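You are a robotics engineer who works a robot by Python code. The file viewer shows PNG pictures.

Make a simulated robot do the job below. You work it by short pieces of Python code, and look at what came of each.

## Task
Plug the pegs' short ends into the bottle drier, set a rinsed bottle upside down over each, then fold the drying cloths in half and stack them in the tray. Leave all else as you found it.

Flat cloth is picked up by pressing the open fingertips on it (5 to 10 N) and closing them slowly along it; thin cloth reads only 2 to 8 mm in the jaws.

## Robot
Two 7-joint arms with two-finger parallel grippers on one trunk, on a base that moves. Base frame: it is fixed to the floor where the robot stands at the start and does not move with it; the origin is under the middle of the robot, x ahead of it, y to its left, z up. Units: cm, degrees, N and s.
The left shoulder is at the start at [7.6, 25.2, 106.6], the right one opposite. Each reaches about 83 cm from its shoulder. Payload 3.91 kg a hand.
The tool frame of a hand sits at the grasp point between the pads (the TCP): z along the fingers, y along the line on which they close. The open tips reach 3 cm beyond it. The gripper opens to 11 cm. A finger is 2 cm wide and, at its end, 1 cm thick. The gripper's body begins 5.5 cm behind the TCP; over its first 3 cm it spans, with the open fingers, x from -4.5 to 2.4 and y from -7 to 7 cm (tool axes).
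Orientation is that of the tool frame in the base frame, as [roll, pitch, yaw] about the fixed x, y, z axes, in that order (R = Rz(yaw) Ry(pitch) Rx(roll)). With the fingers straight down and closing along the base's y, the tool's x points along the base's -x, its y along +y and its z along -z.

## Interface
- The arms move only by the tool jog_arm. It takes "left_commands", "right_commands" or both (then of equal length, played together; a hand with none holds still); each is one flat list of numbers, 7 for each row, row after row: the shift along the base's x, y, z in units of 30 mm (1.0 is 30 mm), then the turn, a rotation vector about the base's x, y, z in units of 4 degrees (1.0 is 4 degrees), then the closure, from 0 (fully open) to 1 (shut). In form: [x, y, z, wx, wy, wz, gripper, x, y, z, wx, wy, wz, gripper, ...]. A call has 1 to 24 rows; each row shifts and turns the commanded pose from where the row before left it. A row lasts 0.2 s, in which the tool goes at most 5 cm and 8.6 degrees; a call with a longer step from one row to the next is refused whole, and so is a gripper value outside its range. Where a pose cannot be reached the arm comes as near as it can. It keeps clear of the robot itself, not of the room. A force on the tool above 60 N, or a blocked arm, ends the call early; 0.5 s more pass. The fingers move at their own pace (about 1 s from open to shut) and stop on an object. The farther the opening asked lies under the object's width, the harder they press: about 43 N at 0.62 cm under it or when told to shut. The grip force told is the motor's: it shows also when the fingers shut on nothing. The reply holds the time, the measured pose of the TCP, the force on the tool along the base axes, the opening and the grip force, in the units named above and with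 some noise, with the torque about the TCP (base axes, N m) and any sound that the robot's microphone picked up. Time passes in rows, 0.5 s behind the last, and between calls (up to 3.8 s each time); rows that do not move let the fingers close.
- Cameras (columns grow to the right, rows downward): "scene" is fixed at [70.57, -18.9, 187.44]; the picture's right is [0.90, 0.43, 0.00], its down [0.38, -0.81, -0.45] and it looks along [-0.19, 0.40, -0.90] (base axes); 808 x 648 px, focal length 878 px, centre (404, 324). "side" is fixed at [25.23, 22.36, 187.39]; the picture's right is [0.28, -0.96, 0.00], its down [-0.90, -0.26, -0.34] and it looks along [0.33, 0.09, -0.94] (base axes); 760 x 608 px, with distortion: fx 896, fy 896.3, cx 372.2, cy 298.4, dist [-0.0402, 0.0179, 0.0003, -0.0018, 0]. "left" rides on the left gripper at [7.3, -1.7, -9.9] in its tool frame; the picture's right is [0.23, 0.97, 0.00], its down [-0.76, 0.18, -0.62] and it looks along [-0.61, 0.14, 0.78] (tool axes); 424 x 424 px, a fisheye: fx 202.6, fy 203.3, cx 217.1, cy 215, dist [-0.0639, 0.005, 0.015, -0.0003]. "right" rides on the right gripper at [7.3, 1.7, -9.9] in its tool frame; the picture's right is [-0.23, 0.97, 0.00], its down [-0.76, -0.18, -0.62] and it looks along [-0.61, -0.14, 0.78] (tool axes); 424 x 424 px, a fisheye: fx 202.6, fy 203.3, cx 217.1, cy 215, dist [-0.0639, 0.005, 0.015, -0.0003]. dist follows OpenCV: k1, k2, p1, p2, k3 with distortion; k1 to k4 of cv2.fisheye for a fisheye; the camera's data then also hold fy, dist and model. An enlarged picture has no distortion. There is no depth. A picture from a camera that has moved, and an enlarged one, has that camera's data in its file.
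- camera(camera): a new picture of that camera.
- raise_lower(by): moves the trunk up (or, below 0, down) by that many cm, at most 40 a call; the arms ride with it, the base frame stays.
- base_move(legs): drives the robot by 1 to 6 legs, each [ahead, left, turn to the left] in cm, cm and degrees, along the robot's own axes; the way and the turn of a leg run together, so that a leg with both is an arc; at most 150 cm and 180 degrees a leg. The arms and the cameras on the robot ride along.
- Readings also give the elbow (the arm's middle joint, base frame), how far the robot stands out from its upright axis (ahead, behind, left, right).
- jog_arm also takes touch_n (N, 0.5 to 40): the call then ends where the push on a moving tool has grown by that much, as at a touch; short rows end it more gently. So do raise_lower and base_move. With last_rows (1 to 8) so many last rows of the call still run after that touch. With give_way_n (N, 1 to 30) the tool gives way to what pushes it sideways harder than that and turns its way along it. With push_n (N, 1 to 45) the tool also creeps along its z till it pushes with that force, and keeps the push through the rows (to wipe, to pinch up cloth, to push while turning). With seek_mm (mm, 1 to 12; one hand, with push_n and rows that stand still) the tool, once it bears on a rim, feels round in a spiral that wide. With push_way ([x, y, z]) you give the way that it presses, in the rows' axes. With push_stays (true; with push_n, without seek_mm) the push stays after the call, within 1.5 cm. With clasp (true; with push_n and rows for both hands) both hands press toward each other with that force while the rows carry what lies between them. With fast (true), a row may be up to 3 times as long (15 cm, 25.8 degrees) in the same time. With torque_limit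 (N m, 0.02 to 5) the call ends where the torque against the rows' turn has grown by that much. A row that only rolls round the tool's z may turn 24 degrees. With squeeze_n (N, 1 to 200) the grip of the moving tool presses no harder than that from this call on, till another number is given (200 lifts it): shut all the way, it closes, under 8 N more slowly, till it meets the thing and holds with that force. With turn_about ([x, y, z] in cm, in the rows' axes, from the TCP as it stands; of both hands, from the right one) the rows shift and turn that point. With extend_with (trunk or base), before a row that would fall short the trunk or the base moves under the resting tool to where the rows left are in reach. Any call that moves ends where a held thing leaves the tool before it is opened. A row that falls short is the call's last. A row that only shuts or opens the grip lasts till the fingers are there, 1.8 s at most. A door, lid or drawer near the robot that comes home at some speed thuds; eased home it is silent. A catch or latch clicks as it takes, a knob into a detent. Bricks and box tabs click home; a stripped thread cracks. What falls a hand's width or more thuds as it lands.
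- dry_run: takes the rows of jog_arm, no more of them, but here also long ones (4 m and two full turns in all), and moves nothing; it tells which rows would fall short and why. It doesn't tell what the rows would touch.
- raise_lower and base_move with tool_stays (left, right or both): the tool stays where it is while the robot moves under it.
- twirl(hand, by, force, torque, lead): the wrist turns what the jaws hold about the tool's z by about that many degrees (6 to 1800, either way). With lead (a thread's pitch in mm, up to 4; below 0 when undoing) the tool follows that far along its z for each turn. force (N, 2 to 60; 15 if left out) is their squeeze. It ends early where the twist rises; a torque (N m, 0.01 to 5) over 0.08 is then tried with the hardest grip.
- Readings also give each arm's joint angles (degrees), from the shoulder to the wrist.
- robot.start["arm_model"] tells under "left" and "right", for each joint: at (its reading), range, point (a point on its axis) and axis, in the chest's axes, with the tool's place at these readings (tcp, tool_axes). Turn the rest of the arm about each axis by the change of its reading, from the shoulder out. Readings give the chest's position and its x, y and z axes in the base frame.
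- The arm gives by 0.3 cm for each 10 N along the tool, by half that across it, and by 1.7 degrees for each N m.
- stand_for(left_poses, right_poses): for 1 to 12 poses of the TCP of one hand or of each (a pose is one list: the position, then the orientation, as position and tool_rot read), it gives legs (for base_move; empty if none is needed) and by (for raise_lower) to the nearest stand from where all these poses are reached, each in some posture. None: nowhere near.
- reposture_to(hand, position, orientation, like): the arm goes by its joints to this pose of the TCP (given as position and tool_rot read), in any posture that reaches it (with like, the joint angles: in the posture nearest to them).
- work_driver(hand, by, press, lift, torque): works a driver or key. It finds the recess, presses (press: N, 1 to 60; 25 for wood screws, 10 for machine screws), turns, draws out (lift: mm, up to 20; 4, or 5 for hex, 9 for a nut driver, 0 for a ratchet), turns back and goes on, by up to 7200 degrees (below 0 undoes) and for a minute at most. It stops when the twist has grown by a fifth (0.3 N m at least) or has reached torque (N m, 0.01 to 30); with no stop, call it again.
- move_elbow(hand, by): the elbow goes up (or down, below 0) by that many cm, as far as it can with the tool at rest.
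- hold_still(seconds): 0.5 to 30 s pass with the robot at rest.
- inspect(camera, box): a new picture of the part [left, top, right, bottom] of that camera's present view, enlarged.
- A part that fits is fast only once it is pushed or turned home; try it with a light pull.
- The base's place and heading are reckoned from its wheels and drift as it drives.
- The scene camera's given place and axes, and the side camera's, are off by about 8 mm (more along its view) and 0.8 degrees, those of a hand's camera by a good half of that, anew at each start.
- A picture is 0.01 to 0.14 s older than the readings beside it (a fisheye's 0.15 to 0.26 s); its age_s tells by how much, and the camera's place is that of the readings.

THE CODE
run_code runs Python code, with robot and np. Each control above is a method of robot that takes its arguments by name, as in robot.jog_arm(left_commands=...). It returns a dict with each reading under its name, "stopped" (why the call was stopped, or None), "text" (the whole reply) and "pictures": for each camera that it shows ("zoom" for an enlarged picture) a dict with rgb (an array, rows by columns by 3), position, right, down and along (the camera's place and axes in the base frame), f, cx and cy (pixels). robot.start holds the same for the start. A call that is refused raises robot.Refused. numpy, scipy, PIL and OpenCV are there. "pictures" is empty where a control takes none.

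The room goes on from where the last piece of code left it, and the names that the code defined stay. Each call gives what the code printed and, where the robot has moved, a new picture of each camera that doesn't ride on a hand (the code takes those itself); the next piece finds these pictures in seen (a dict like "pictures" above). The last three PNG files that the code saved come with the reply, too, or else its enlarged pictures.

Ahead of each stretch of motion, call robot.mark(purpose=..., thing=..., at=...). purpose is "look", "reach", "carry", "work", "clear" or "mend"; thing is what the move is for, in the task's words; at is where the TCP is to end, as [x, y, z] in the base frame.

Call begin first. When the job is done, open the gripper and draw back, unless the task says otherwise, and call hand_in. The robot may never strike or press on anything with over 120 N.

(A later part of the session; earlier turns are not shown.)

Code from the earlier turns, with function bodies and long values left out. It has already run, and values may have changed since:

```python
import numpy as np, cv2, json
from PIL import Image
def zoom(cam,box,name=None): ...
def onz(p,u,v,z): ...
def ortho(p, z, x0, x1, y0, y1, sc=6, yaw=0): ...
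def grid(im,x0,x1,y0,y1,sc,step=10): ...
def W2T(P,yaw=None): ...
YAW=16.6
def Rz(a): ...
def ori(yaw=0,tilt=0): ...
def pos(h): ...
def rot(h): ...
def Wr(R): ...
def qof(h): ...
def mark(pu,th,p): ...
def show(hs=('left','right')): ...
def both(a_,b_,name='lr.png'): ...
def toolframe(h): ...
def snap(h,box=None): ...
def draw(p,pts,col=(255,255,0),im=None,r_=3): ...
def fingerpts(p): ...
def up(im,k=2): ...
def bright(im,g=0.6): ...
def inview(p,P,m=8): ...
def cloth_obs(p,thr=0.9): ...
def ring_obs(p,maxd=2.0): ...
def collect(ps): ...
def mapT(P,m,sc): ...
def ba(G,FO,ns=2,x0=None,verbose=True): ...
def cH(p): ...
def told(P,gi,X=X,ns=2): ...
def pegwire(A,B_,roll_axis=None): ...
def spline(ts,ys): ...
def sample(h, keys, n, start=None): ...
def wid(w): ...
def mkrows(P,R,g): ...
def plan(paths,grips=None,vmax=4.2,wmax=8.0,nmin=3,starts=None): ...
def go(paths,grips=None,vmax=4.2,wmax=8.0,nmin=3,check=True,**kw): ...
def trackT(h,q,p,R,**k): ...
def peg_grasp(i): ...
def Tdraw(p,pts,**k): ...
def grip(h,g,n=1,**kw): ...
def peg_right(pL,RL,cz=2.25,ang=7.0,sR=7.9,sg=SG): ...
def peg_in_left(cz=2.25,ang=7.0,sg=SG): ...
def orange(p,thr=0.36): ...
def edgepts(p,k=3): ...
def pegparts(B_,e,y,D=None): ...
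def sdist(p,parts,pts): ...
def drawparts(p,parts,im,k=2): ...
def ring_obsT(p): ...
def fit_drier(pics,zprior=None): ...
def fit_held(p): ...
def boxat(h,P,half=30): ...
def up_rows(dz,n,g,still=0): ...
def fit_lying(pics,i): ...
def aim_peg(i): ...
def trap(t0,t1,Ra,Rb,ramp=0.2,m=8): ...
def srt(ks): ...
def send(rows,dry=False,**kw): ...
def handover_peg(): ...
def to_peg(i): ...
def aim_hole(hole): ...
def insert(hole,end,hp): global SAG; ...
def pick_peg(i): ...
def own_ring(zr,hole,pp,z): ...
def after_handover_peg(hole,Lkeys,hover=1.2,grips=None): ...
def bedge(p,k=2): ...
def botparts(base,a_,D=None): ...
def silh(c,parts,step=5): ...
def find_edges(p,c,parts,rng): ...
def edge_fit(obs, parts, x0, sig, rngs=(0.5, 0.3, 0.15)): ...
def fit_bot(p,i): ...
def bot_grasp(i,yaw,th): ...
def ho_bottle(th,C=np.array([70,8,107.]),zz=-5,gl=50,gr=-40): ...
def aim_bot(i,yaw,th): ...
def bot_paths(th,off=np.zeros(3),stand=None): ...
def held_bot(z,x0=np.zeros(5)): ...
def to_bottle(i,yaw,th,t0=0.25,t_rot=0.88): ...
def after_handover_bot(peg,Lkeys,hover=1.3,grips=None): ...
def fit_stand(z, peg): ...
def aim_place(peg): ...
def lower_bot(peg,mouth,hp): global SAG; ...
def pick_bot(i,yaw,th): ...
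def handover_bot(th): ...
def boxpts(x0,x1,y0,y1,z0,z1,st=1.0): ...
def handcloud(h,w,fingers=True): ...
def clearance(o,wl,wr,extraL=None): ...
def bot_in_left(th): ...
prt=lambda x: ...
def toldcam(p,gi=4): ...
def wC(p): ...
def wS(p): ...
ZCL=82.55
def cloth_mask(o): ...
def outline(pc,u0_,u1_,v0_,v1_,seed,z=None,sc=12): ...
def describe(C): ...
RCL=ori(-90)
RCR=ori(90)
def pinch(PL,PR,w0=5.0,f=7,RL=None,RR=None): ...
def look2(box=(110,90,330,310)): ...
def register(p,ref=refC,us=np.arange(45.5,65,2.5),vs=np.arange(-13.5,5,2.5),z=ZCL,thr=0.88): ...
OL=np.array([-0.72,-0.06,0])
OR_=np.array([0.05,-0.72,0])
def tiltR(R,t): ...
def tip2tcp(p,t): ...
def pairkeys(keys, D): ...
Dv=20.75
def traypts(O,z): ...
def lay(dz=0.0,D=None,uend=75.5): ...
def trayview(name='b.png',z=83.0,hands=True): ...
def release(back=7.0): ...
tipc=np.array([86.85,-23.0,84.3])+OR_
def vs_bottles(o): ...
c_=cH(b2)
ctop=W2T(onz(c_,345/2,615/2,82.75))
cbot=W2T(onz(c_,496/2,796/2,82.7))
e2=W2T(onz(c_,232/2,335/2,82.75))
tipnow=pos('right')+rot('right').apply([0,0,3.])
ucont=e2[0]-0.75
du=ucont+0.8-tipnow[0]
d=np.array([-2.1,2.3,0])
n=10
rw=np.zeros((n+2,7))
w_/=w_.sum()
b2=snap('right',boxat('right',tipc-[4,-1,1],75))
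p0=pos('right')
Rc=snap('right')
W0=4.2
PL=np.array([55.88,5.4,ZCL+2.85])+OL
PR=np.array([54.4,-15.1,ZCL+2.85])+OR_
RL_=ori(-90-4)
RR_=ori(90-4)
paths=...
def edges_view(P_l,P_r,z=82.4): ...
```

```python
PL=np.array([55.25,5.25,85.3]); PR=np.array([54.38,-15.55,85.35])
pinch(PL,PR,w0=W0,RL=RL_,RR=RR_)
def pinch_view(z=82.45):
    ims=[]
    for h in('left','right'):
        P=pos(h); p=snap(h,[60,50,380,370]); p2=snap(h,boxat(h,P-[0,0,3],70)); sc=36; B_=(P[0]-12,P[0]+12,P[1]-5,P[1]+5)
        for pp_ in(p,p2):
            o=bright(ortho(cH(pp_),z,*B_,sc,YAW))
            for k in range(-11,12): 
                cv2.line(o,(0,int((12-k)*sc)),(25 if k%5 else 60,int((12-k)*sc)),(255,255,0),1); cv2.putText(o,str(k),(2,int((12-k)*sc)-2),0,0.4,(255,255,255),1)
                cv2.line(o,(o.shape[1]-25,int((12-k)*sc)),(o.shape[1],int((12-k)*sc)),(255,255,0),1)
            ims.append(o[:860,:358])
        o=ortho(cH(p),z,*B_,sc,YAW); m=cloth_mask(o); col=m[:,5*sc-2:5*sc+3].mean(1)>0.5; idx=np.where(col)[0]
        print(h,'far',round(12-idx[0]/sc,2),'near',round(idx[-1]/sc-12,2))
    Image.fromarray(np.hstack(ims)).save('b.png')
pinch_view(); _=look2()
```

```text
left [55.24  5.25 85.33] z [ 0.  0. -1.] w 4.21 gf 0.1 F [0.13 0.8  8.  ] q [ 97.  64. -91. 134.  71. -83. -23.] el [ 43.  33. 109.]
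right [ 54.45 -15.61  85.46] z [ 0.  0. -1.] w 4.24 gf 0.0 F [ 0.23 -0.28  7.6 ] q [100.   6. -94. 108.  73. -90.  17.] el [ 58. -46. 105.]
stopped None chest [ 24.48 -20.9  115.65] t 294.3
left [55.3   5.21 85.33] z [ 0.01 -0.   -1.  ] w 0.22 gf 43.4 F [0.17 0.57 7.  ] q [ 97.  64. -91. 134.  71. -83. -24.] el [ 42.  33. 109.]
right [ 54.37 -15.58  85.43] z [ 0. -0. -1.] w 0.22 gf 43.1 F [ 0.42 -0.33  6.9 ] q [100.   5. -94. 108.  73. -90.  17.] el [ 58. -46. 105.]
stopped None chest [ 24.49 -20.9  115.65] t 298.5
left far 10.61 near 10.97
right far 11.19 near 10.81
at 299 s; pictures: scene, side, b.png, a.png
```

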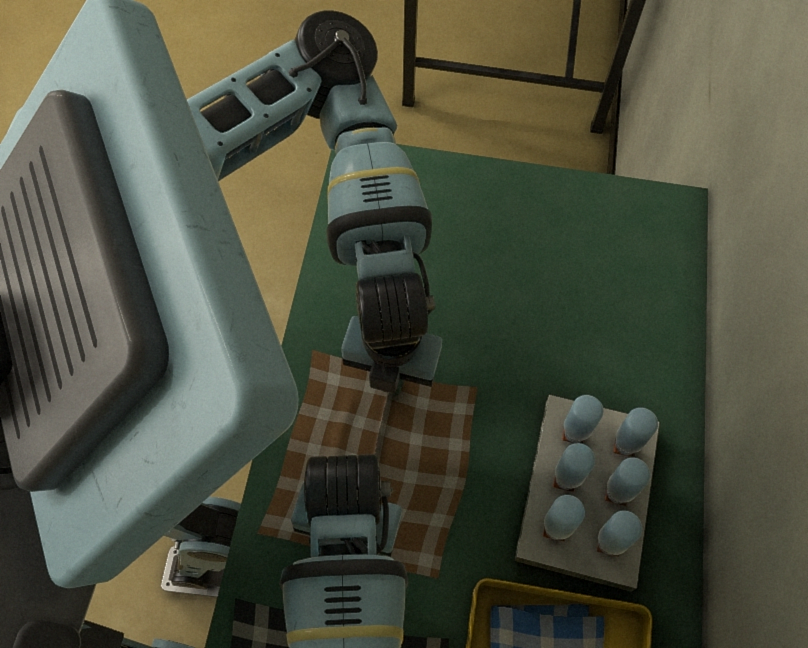

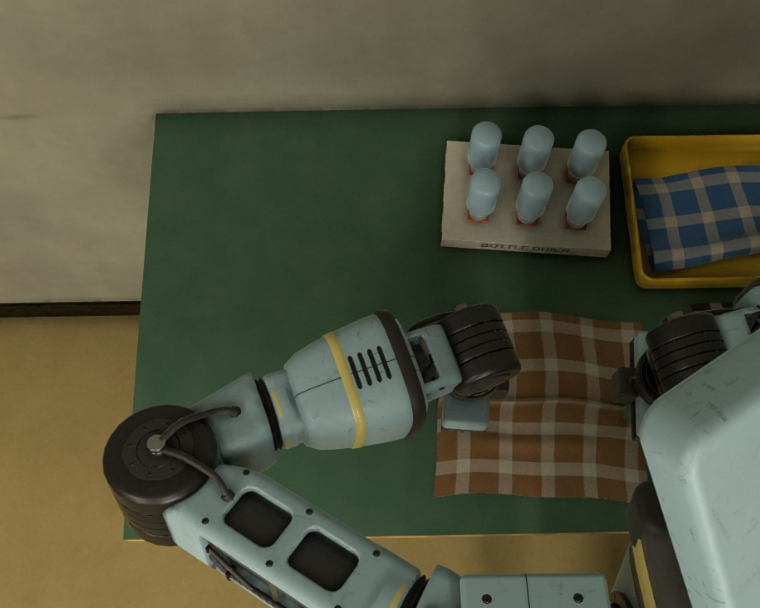

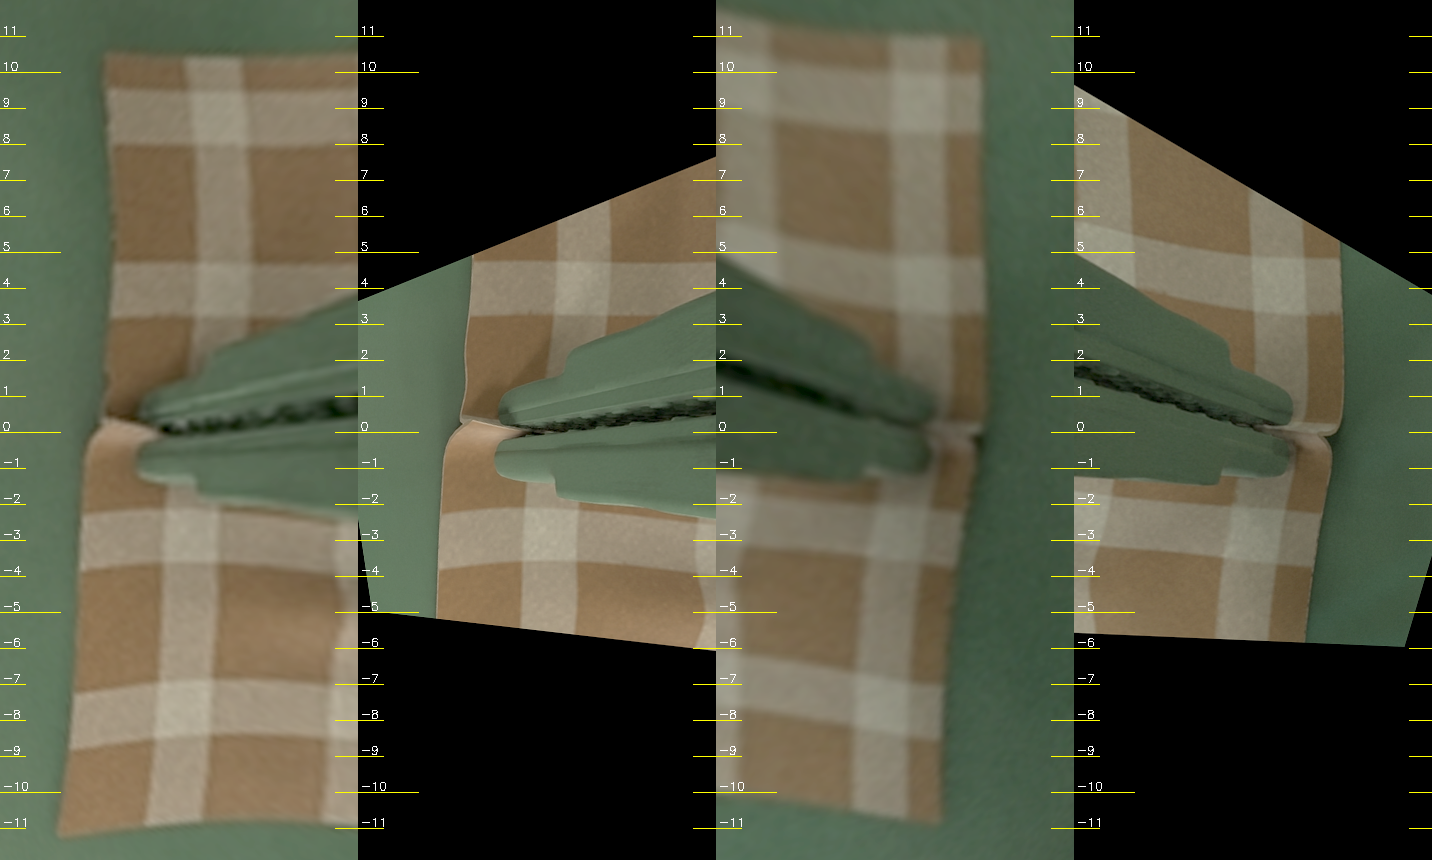

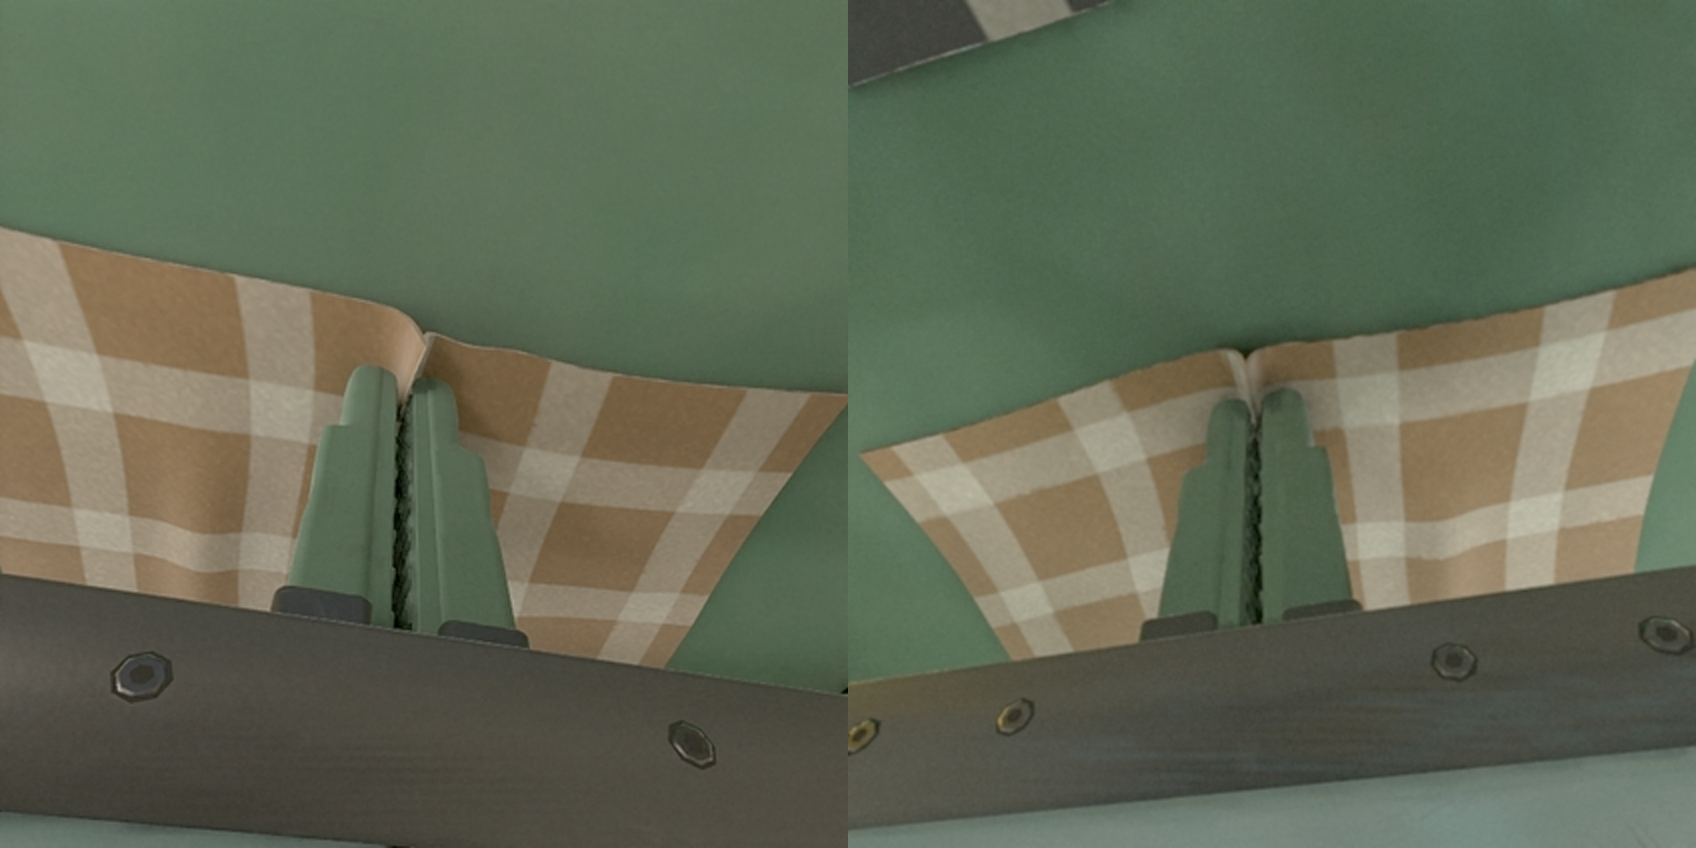

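```python
CT=np.array([79.8,-31.6])
def pairkeys(keys,D,psi=0):
    # keys: (t,u,v,ztip,tilt[,psi]) ; the whole figure is turned by psi about the stack's middle
    h=(D-(OL[1]-OR_[1]))/2; out={'left':[],'right':[]}
    for k in keys:
        t,u,vc,z,tl=k[:5]; ps=k[5] if len(k)>5 else psi; Q=Rz(ps); c3=np.r_[CT,0]
        for hd,sg,O,R in(('left',1,OL,RCL),('right',-1,OR_,RCR)):
            out[hd].append((t,c3+Q.apply(tip2tcp([u,vc+sg*h,z],tl)-c3)+O,Q*tiltR(R,tl)))
    return out
def lift_cloth(shift):
    global Dv
    pl,pr=pos('left'),pos('right'); d=(pl-OL)-(pr-OR_); Dv=np.linalg.norm(d[:2])+(OL[1]-OR_[1])-0.05; print('D',Dv)
    mark('work','drying cloth',pr+shift)
    k=lambda p:[(0.3,p+[0,0,4],None),(0.75,p+np.array(shift)*[0.15,0.15,0.8],None),(1,p+shift,None)]
    go({'left':k(pl),'right':k(pr)},nmin=13)
lift_cloth(np.array([0.5,-1.5,15.5])); show()
paths=pairkeys([(0.42,61,CT[1]+5.5,100,9,0),(0.68,74,CT[1],100.3,23,3),(1,86.8,CT[1],96.0,35,4.5)],Dv)
o=plan(paths,vmax=3.6); print(vs_bottles(o)); assert min(vs_bottles(o).values())>2
mark('carry','drying cloth',o['right'][0][-1])
go(paths,vmax=3.6); show()
a1=snap('left',[100,70,280,270]); a2=snap('right',[150,70,330,270]); Image.fromarray(np.hstack([up(bright(x['rgb'])) for x in(a1,a2)])).save('a.png')
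```

```text
D 20.812785885765447
left [ 55.79   3.79 100.52] z [ 0. -0. -1.] w 0.22 gf 43.0 F [ 0.07 -0.12 -0.1 ] q [114.  62. -78. 136.  97. -98. -20.] el [ 45.  32. 115.]
right [ 54.93 -17.09 100.59] z [-0. -0. -1.] w 0.22 gf 42.9 F [0.24 0.45 0.  ] q [115.   7. -81. 112.  93. -98.  19.] el [ 60. -47. 115.]
stopped None chest [ 24.53 -20.89 115.66] t 301.5
{'left': np.float64(7.3), 'right': np.float64(18.7)}
left [ 83.57 -21.23  98.54] z [ 0.57  0.04 -0.82] w 0.22 gf 43.4 F [ 0.16 -0.15 -0.1 ] q [118.   8. -94.  78.  58. -79. -10.] el [ 60.   6. 116.]
right [ 85.93 -41.98  98.37] z [ 0.57  0.04 -0.82] w 0.22 gf 43.4 F [0.23 0.77 0.  ] q [108.  40. -80.  92.  58. -72. -40.] el [ 54. -65. 112.]
stopped None chest [ 24.55 -20.87 115.61] t 305.8
at 306 s; pictures: scene, side, a.png
```

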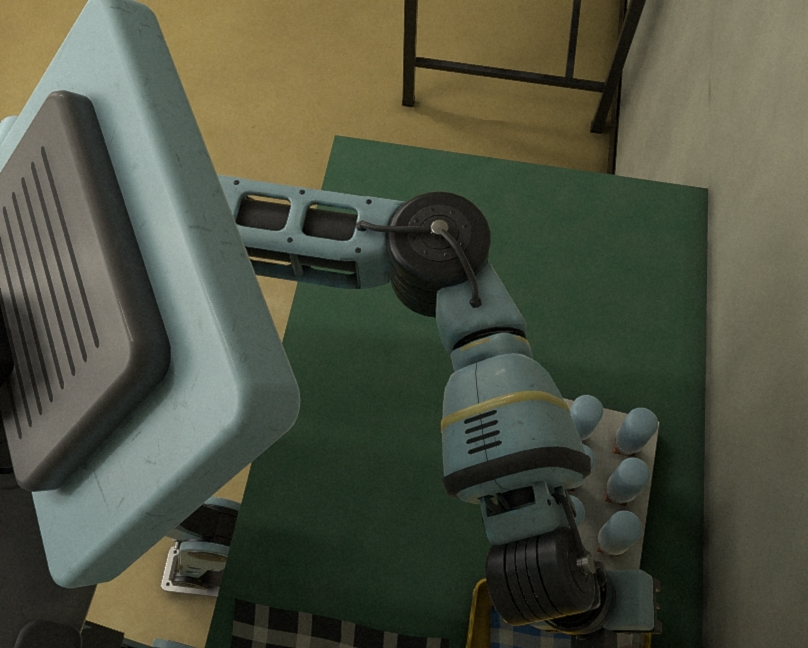

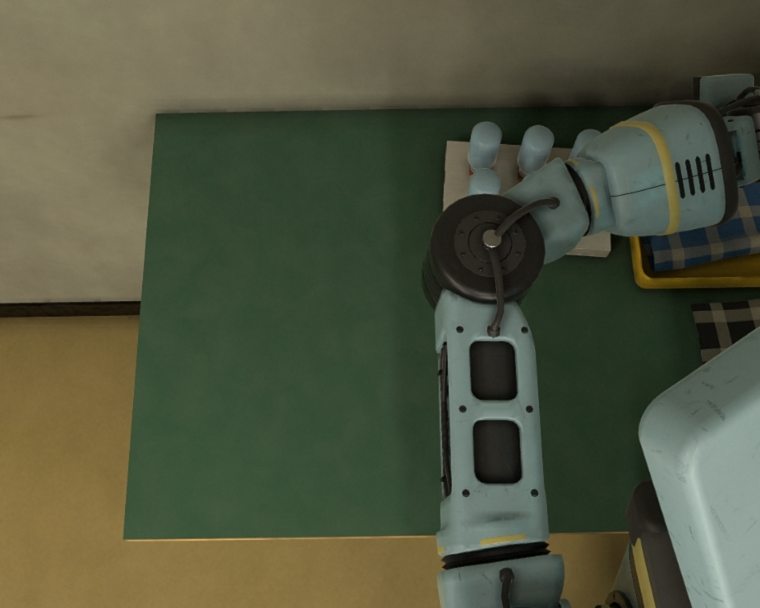

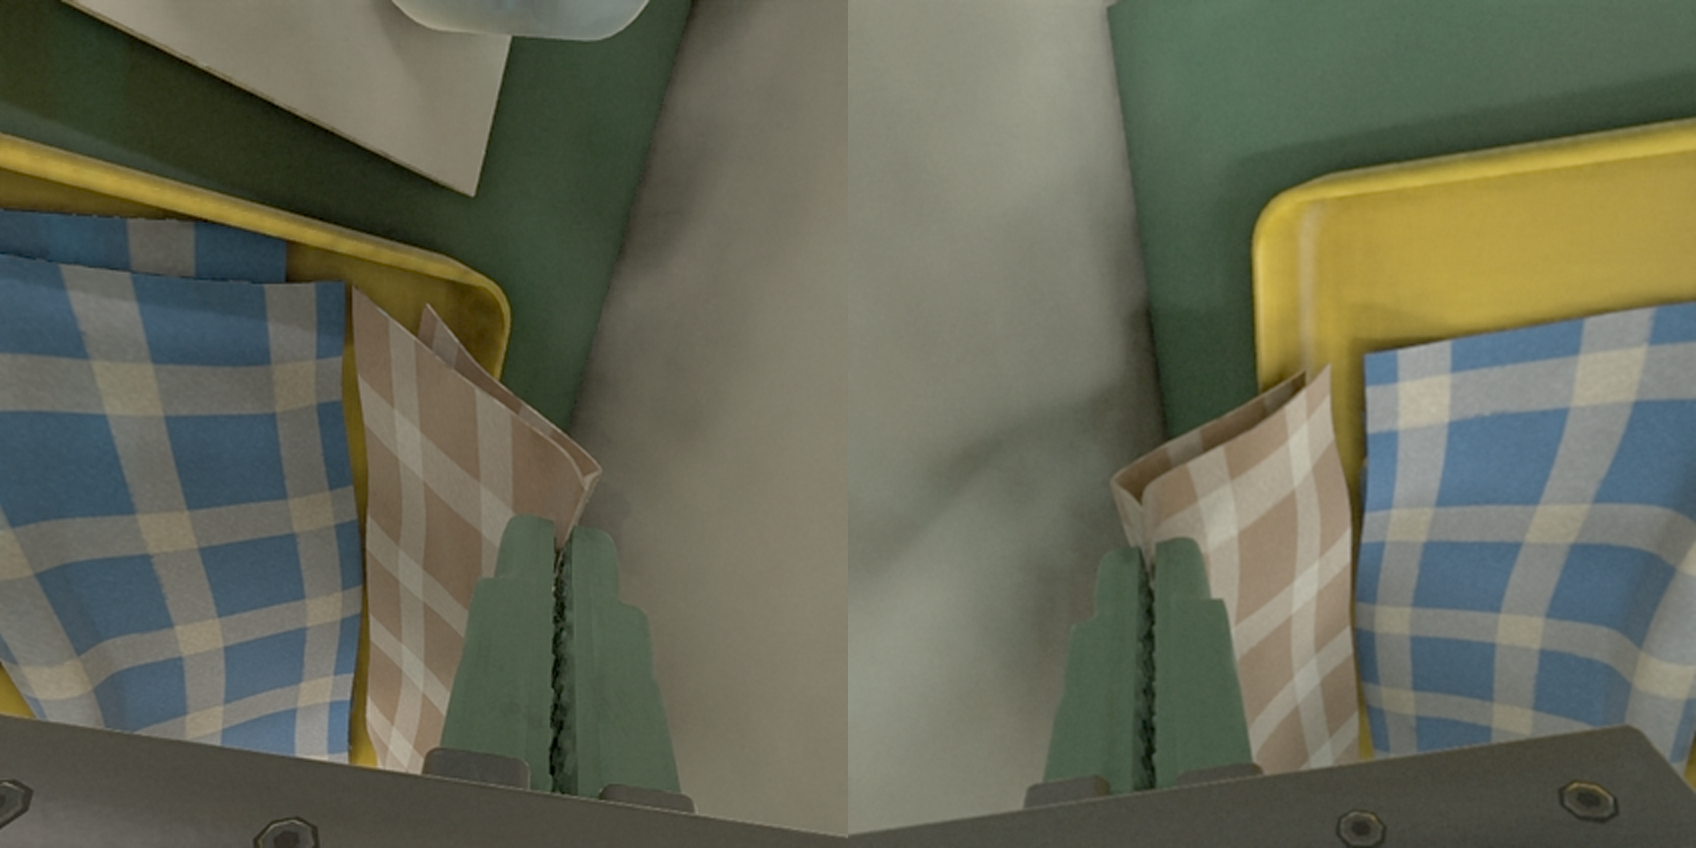

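```python
print(pos('left'),pos('right'),Dv,CT)
```

```text
[ 83.57 -21.23  98.54] [ 85.93 -41.98  98.37] 20.812785885765447 [ 79.8 -31.6]
at 306 s; pictures: none, as the robot has not moved
```

```python
paths=pairkeys([(0.2,86.2,CT[1],93.9,35),(0.45,83.0,CT[1],91.9,35),(0.72,79.3,CT[1],88.3,35),(1,75.3,CT[1],84.8,35)],Dv,psi=4.5)
mark('work','drying cloth',paths['right'][-1][1])
go(paths,nmin=18); show()
look2((70,50,370,350)); trayview()
```

```text
left [ 72.04 -22.11  87.15] z [ 0.58  0.05 -0.82] w 0.22 gf 43.2 F [ 0.41 -0.02 -0.3 ] q [ 108.    9. -103.  100.   45.  -84.   12.] el [ 59.   7. 110.]
right [ 74.38 -42.9   87.37] z [ 0.57  0.04 -0.82] w 0.22 gf 42.8 F [ 0.24  0.45 -0.3 ] q [ 95.  52. -86. 116.  40. -69. -22.] el [ 48. -70. 107.]
stopped None chest [ 24.56 -20.89 115.53] t 310.0
at 311 s; pictures: scene, side, a.png, b.png
```

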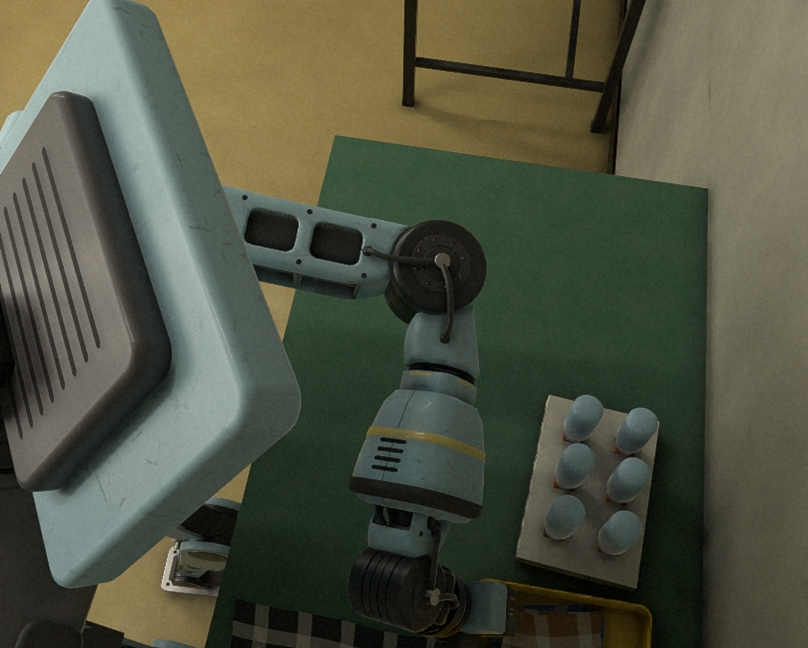

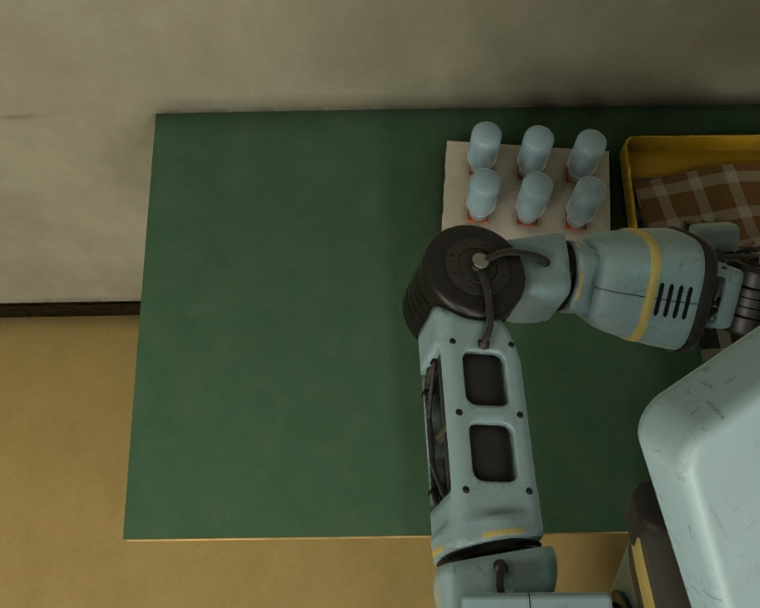

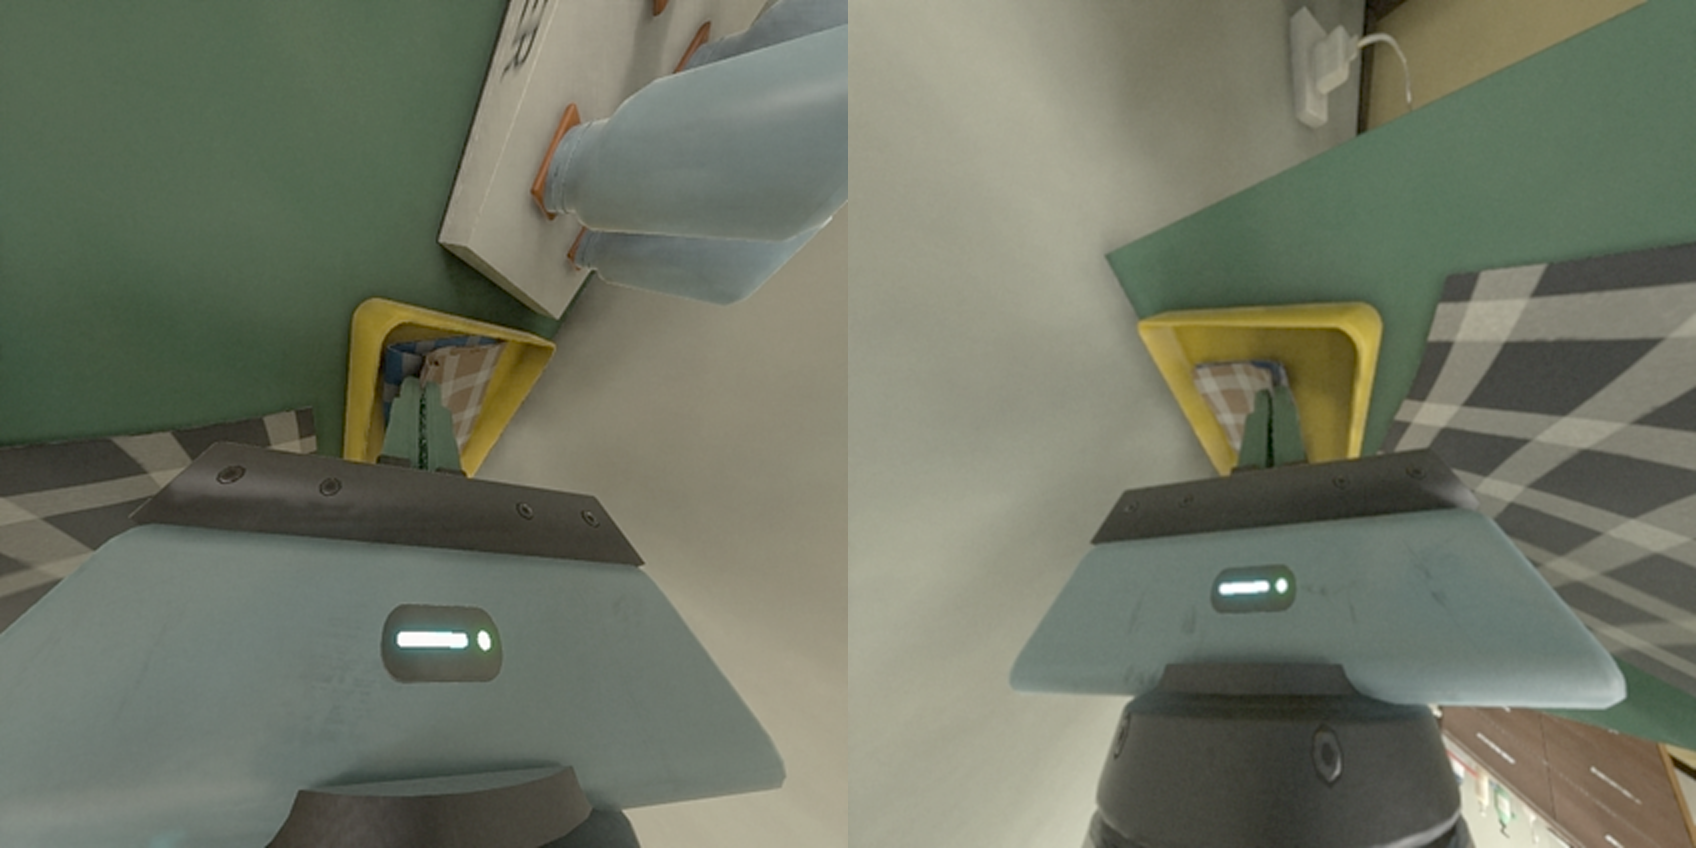

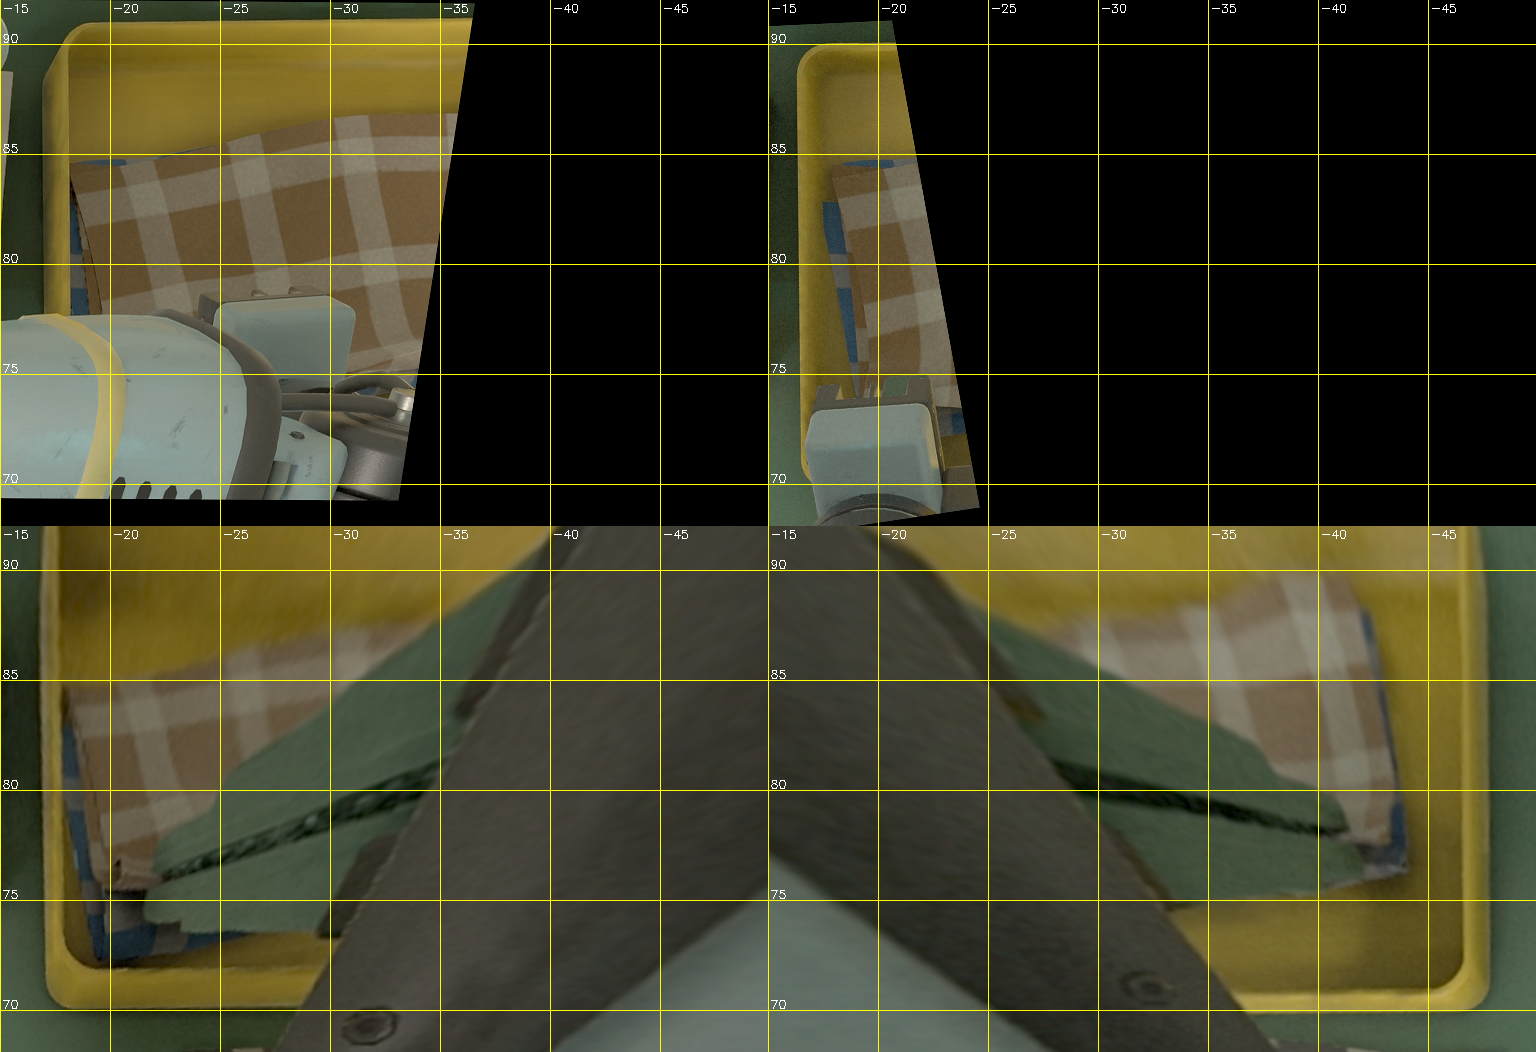

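```python
release()
look2((70,50,370,350)); trayview()
```

```text
left [ 68.99 -22.43  95.39] z [ 0.58  0.05 -0.82] w 2.43 gf 0.0 F [0. 0. 0.] q [115.  10. -96. 109.  53. -93.  14.] el [ 60.   7. 114.]
right [ 71.34 -43.23  95.52] z [ 0.57  0.04 -0.82] w 2.43 gf 0.0 F [0.1 0.7 0.3] q [102.  56. -81. 126.  50. -78. -22.] el [ 47. -72. 110.]
stopped None chest [ 24.55 -20.88 115.57] t 314.2
at 314 s; pictures: scene, side, a.png, b.png
```

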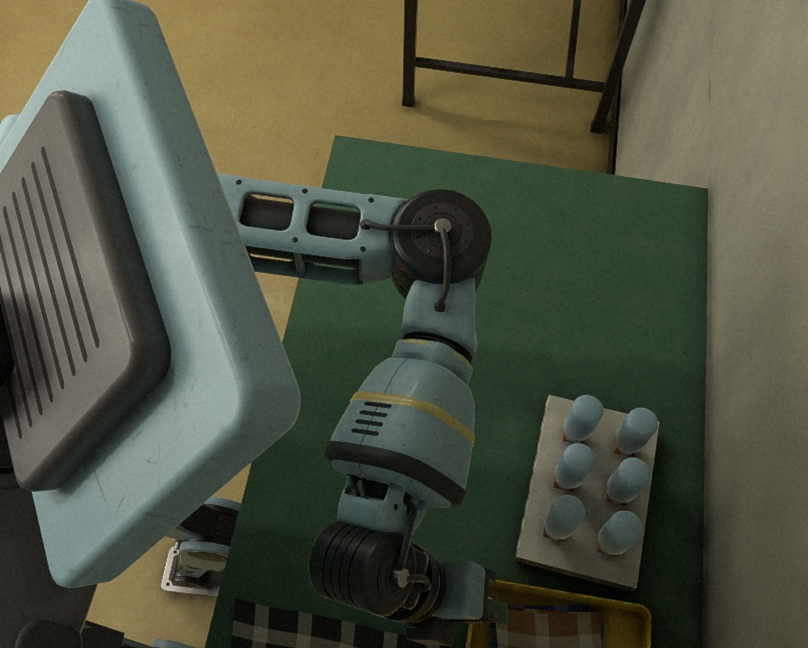

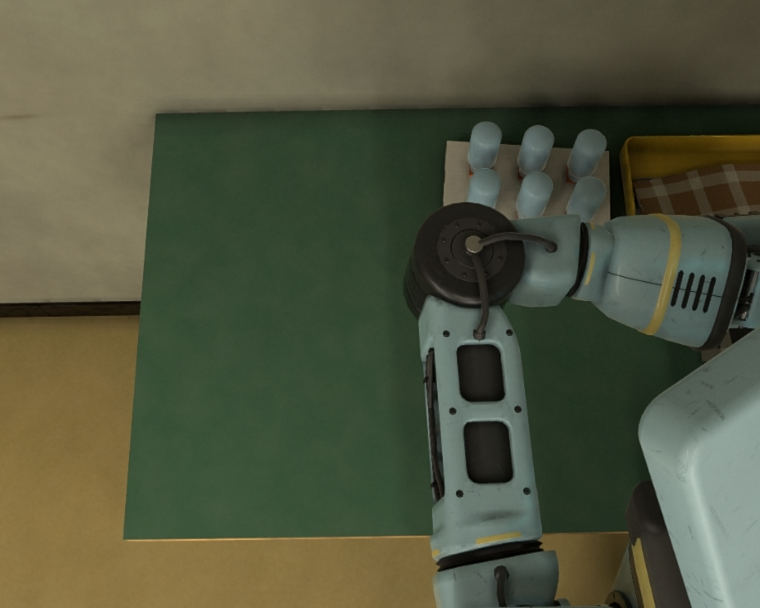

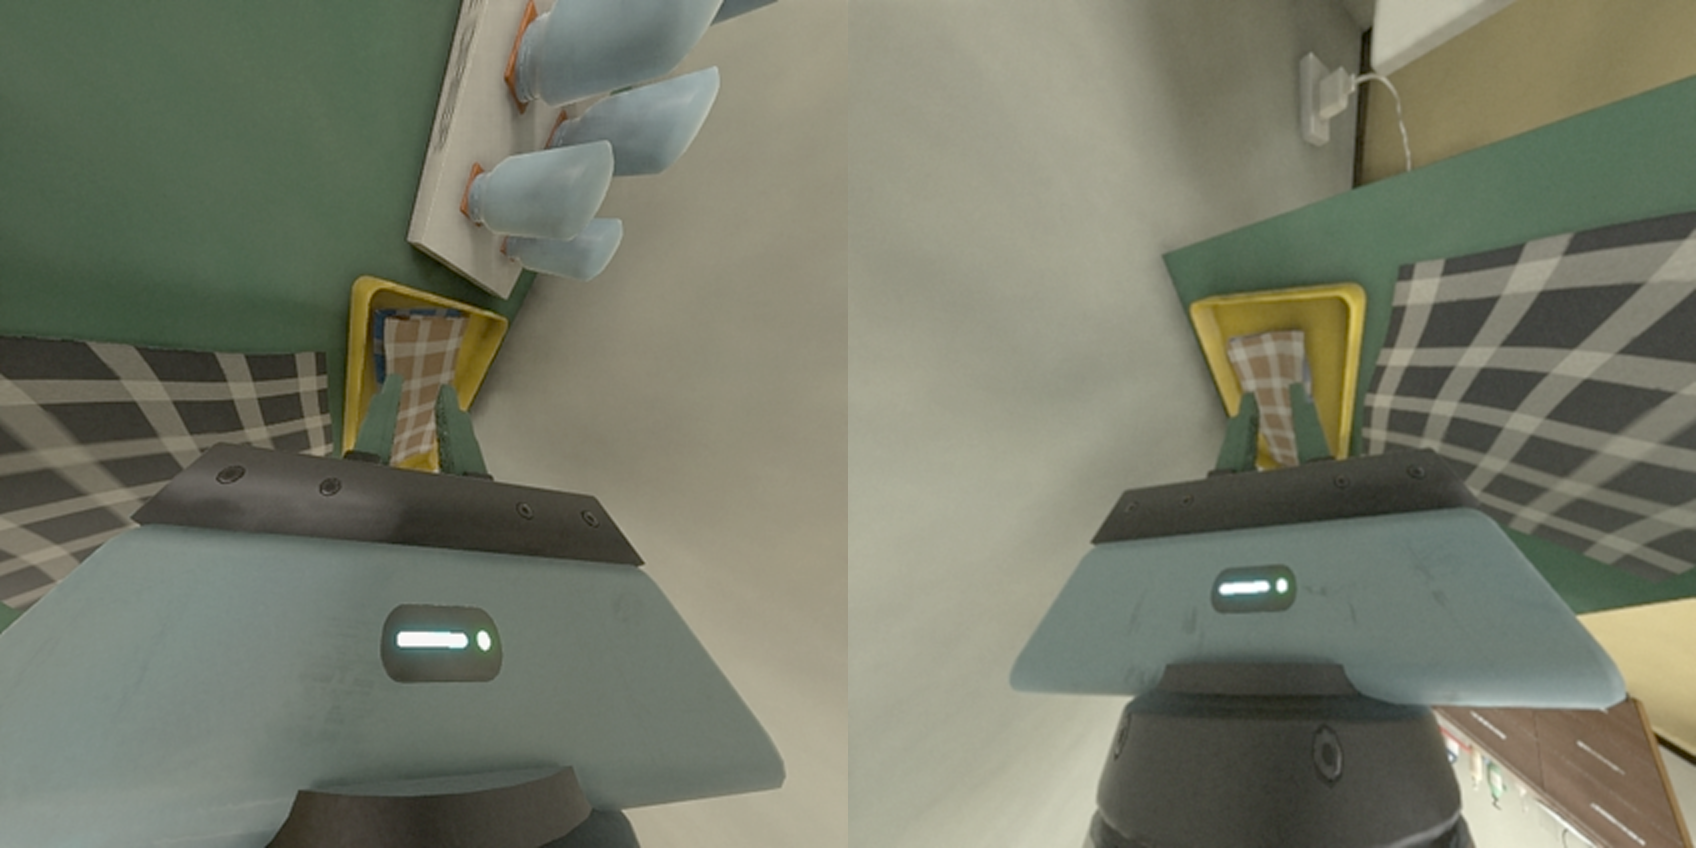

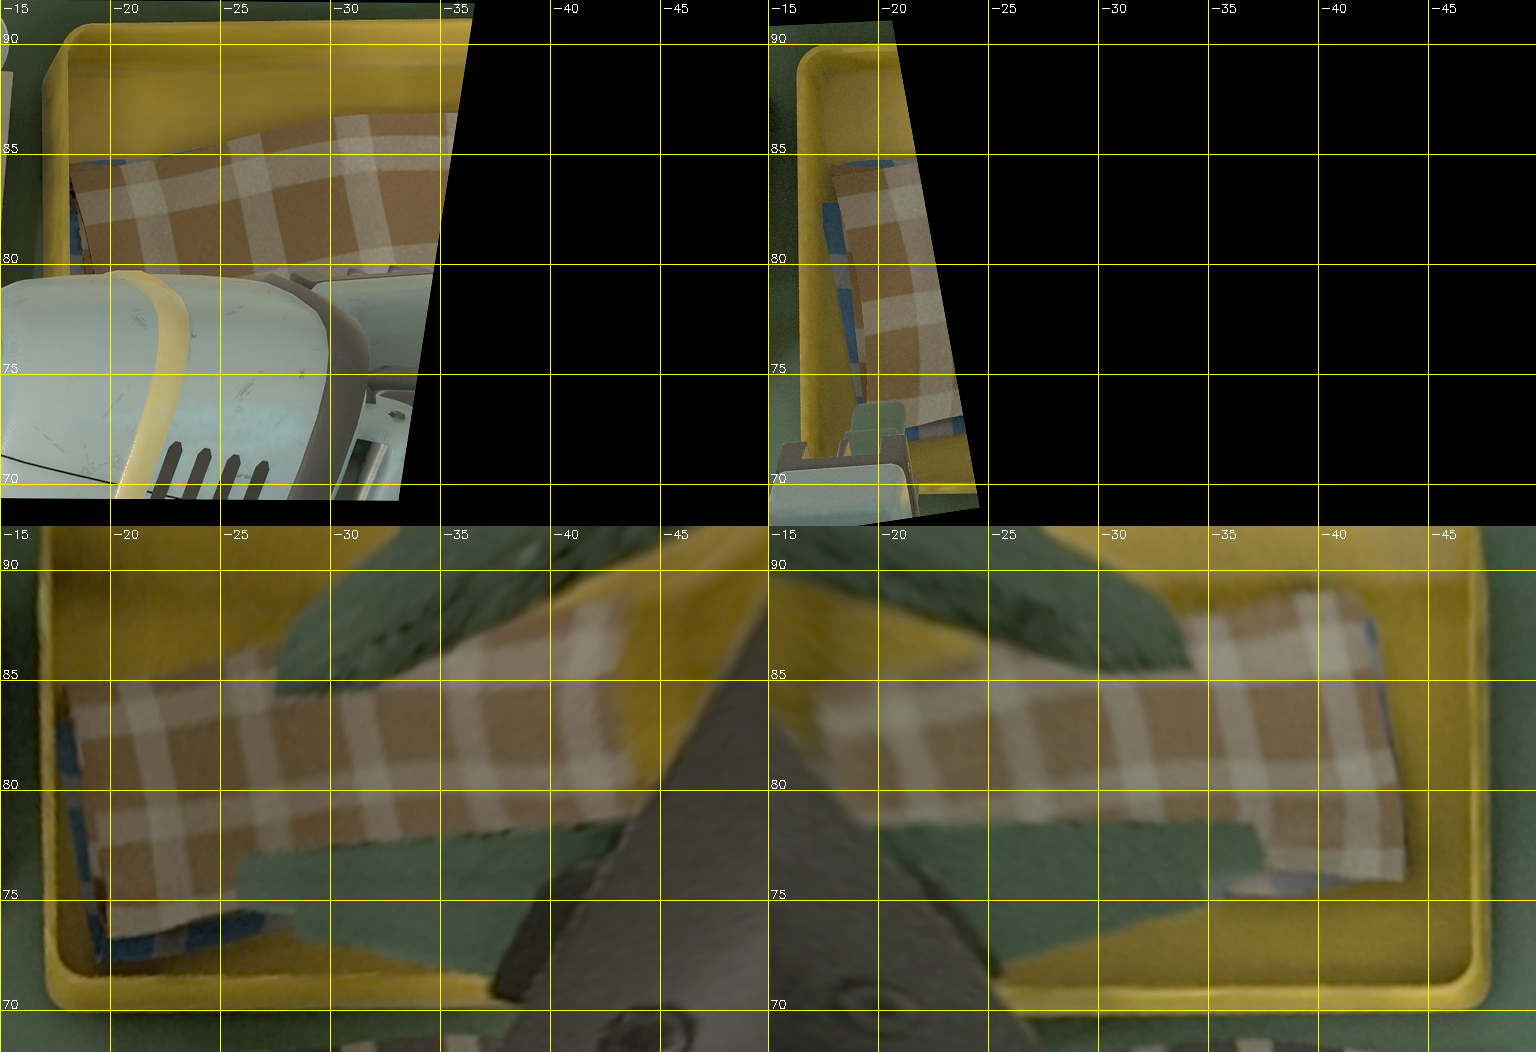

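```python
B_=(38,72,-54,-20); sc=24
ims=[]
for h,O in(('left',OL),('right',OR_)):
    p=snap(h)
    ims.append(grid(bright(ortho(cH(p),82.4,B_[0]+O[0],B_[1]+O[0],B_[2]+O[1],B_[3]+O[1],sc,YAW))[:814,:814],*B_,sc,5))
Image.fromarray(np.hstack(ims)).save('a.png')
zc_=zoom('scene',[210,560,500,648])
o=grid(bright(ortho(wC(zc_),82.4,*B_,sc,YAW))[:814,:814],*B_,sc,5)
Image.fromarray(o).save('b.png')
```

```text
at 314 s; pictures: a.png, b.png
```

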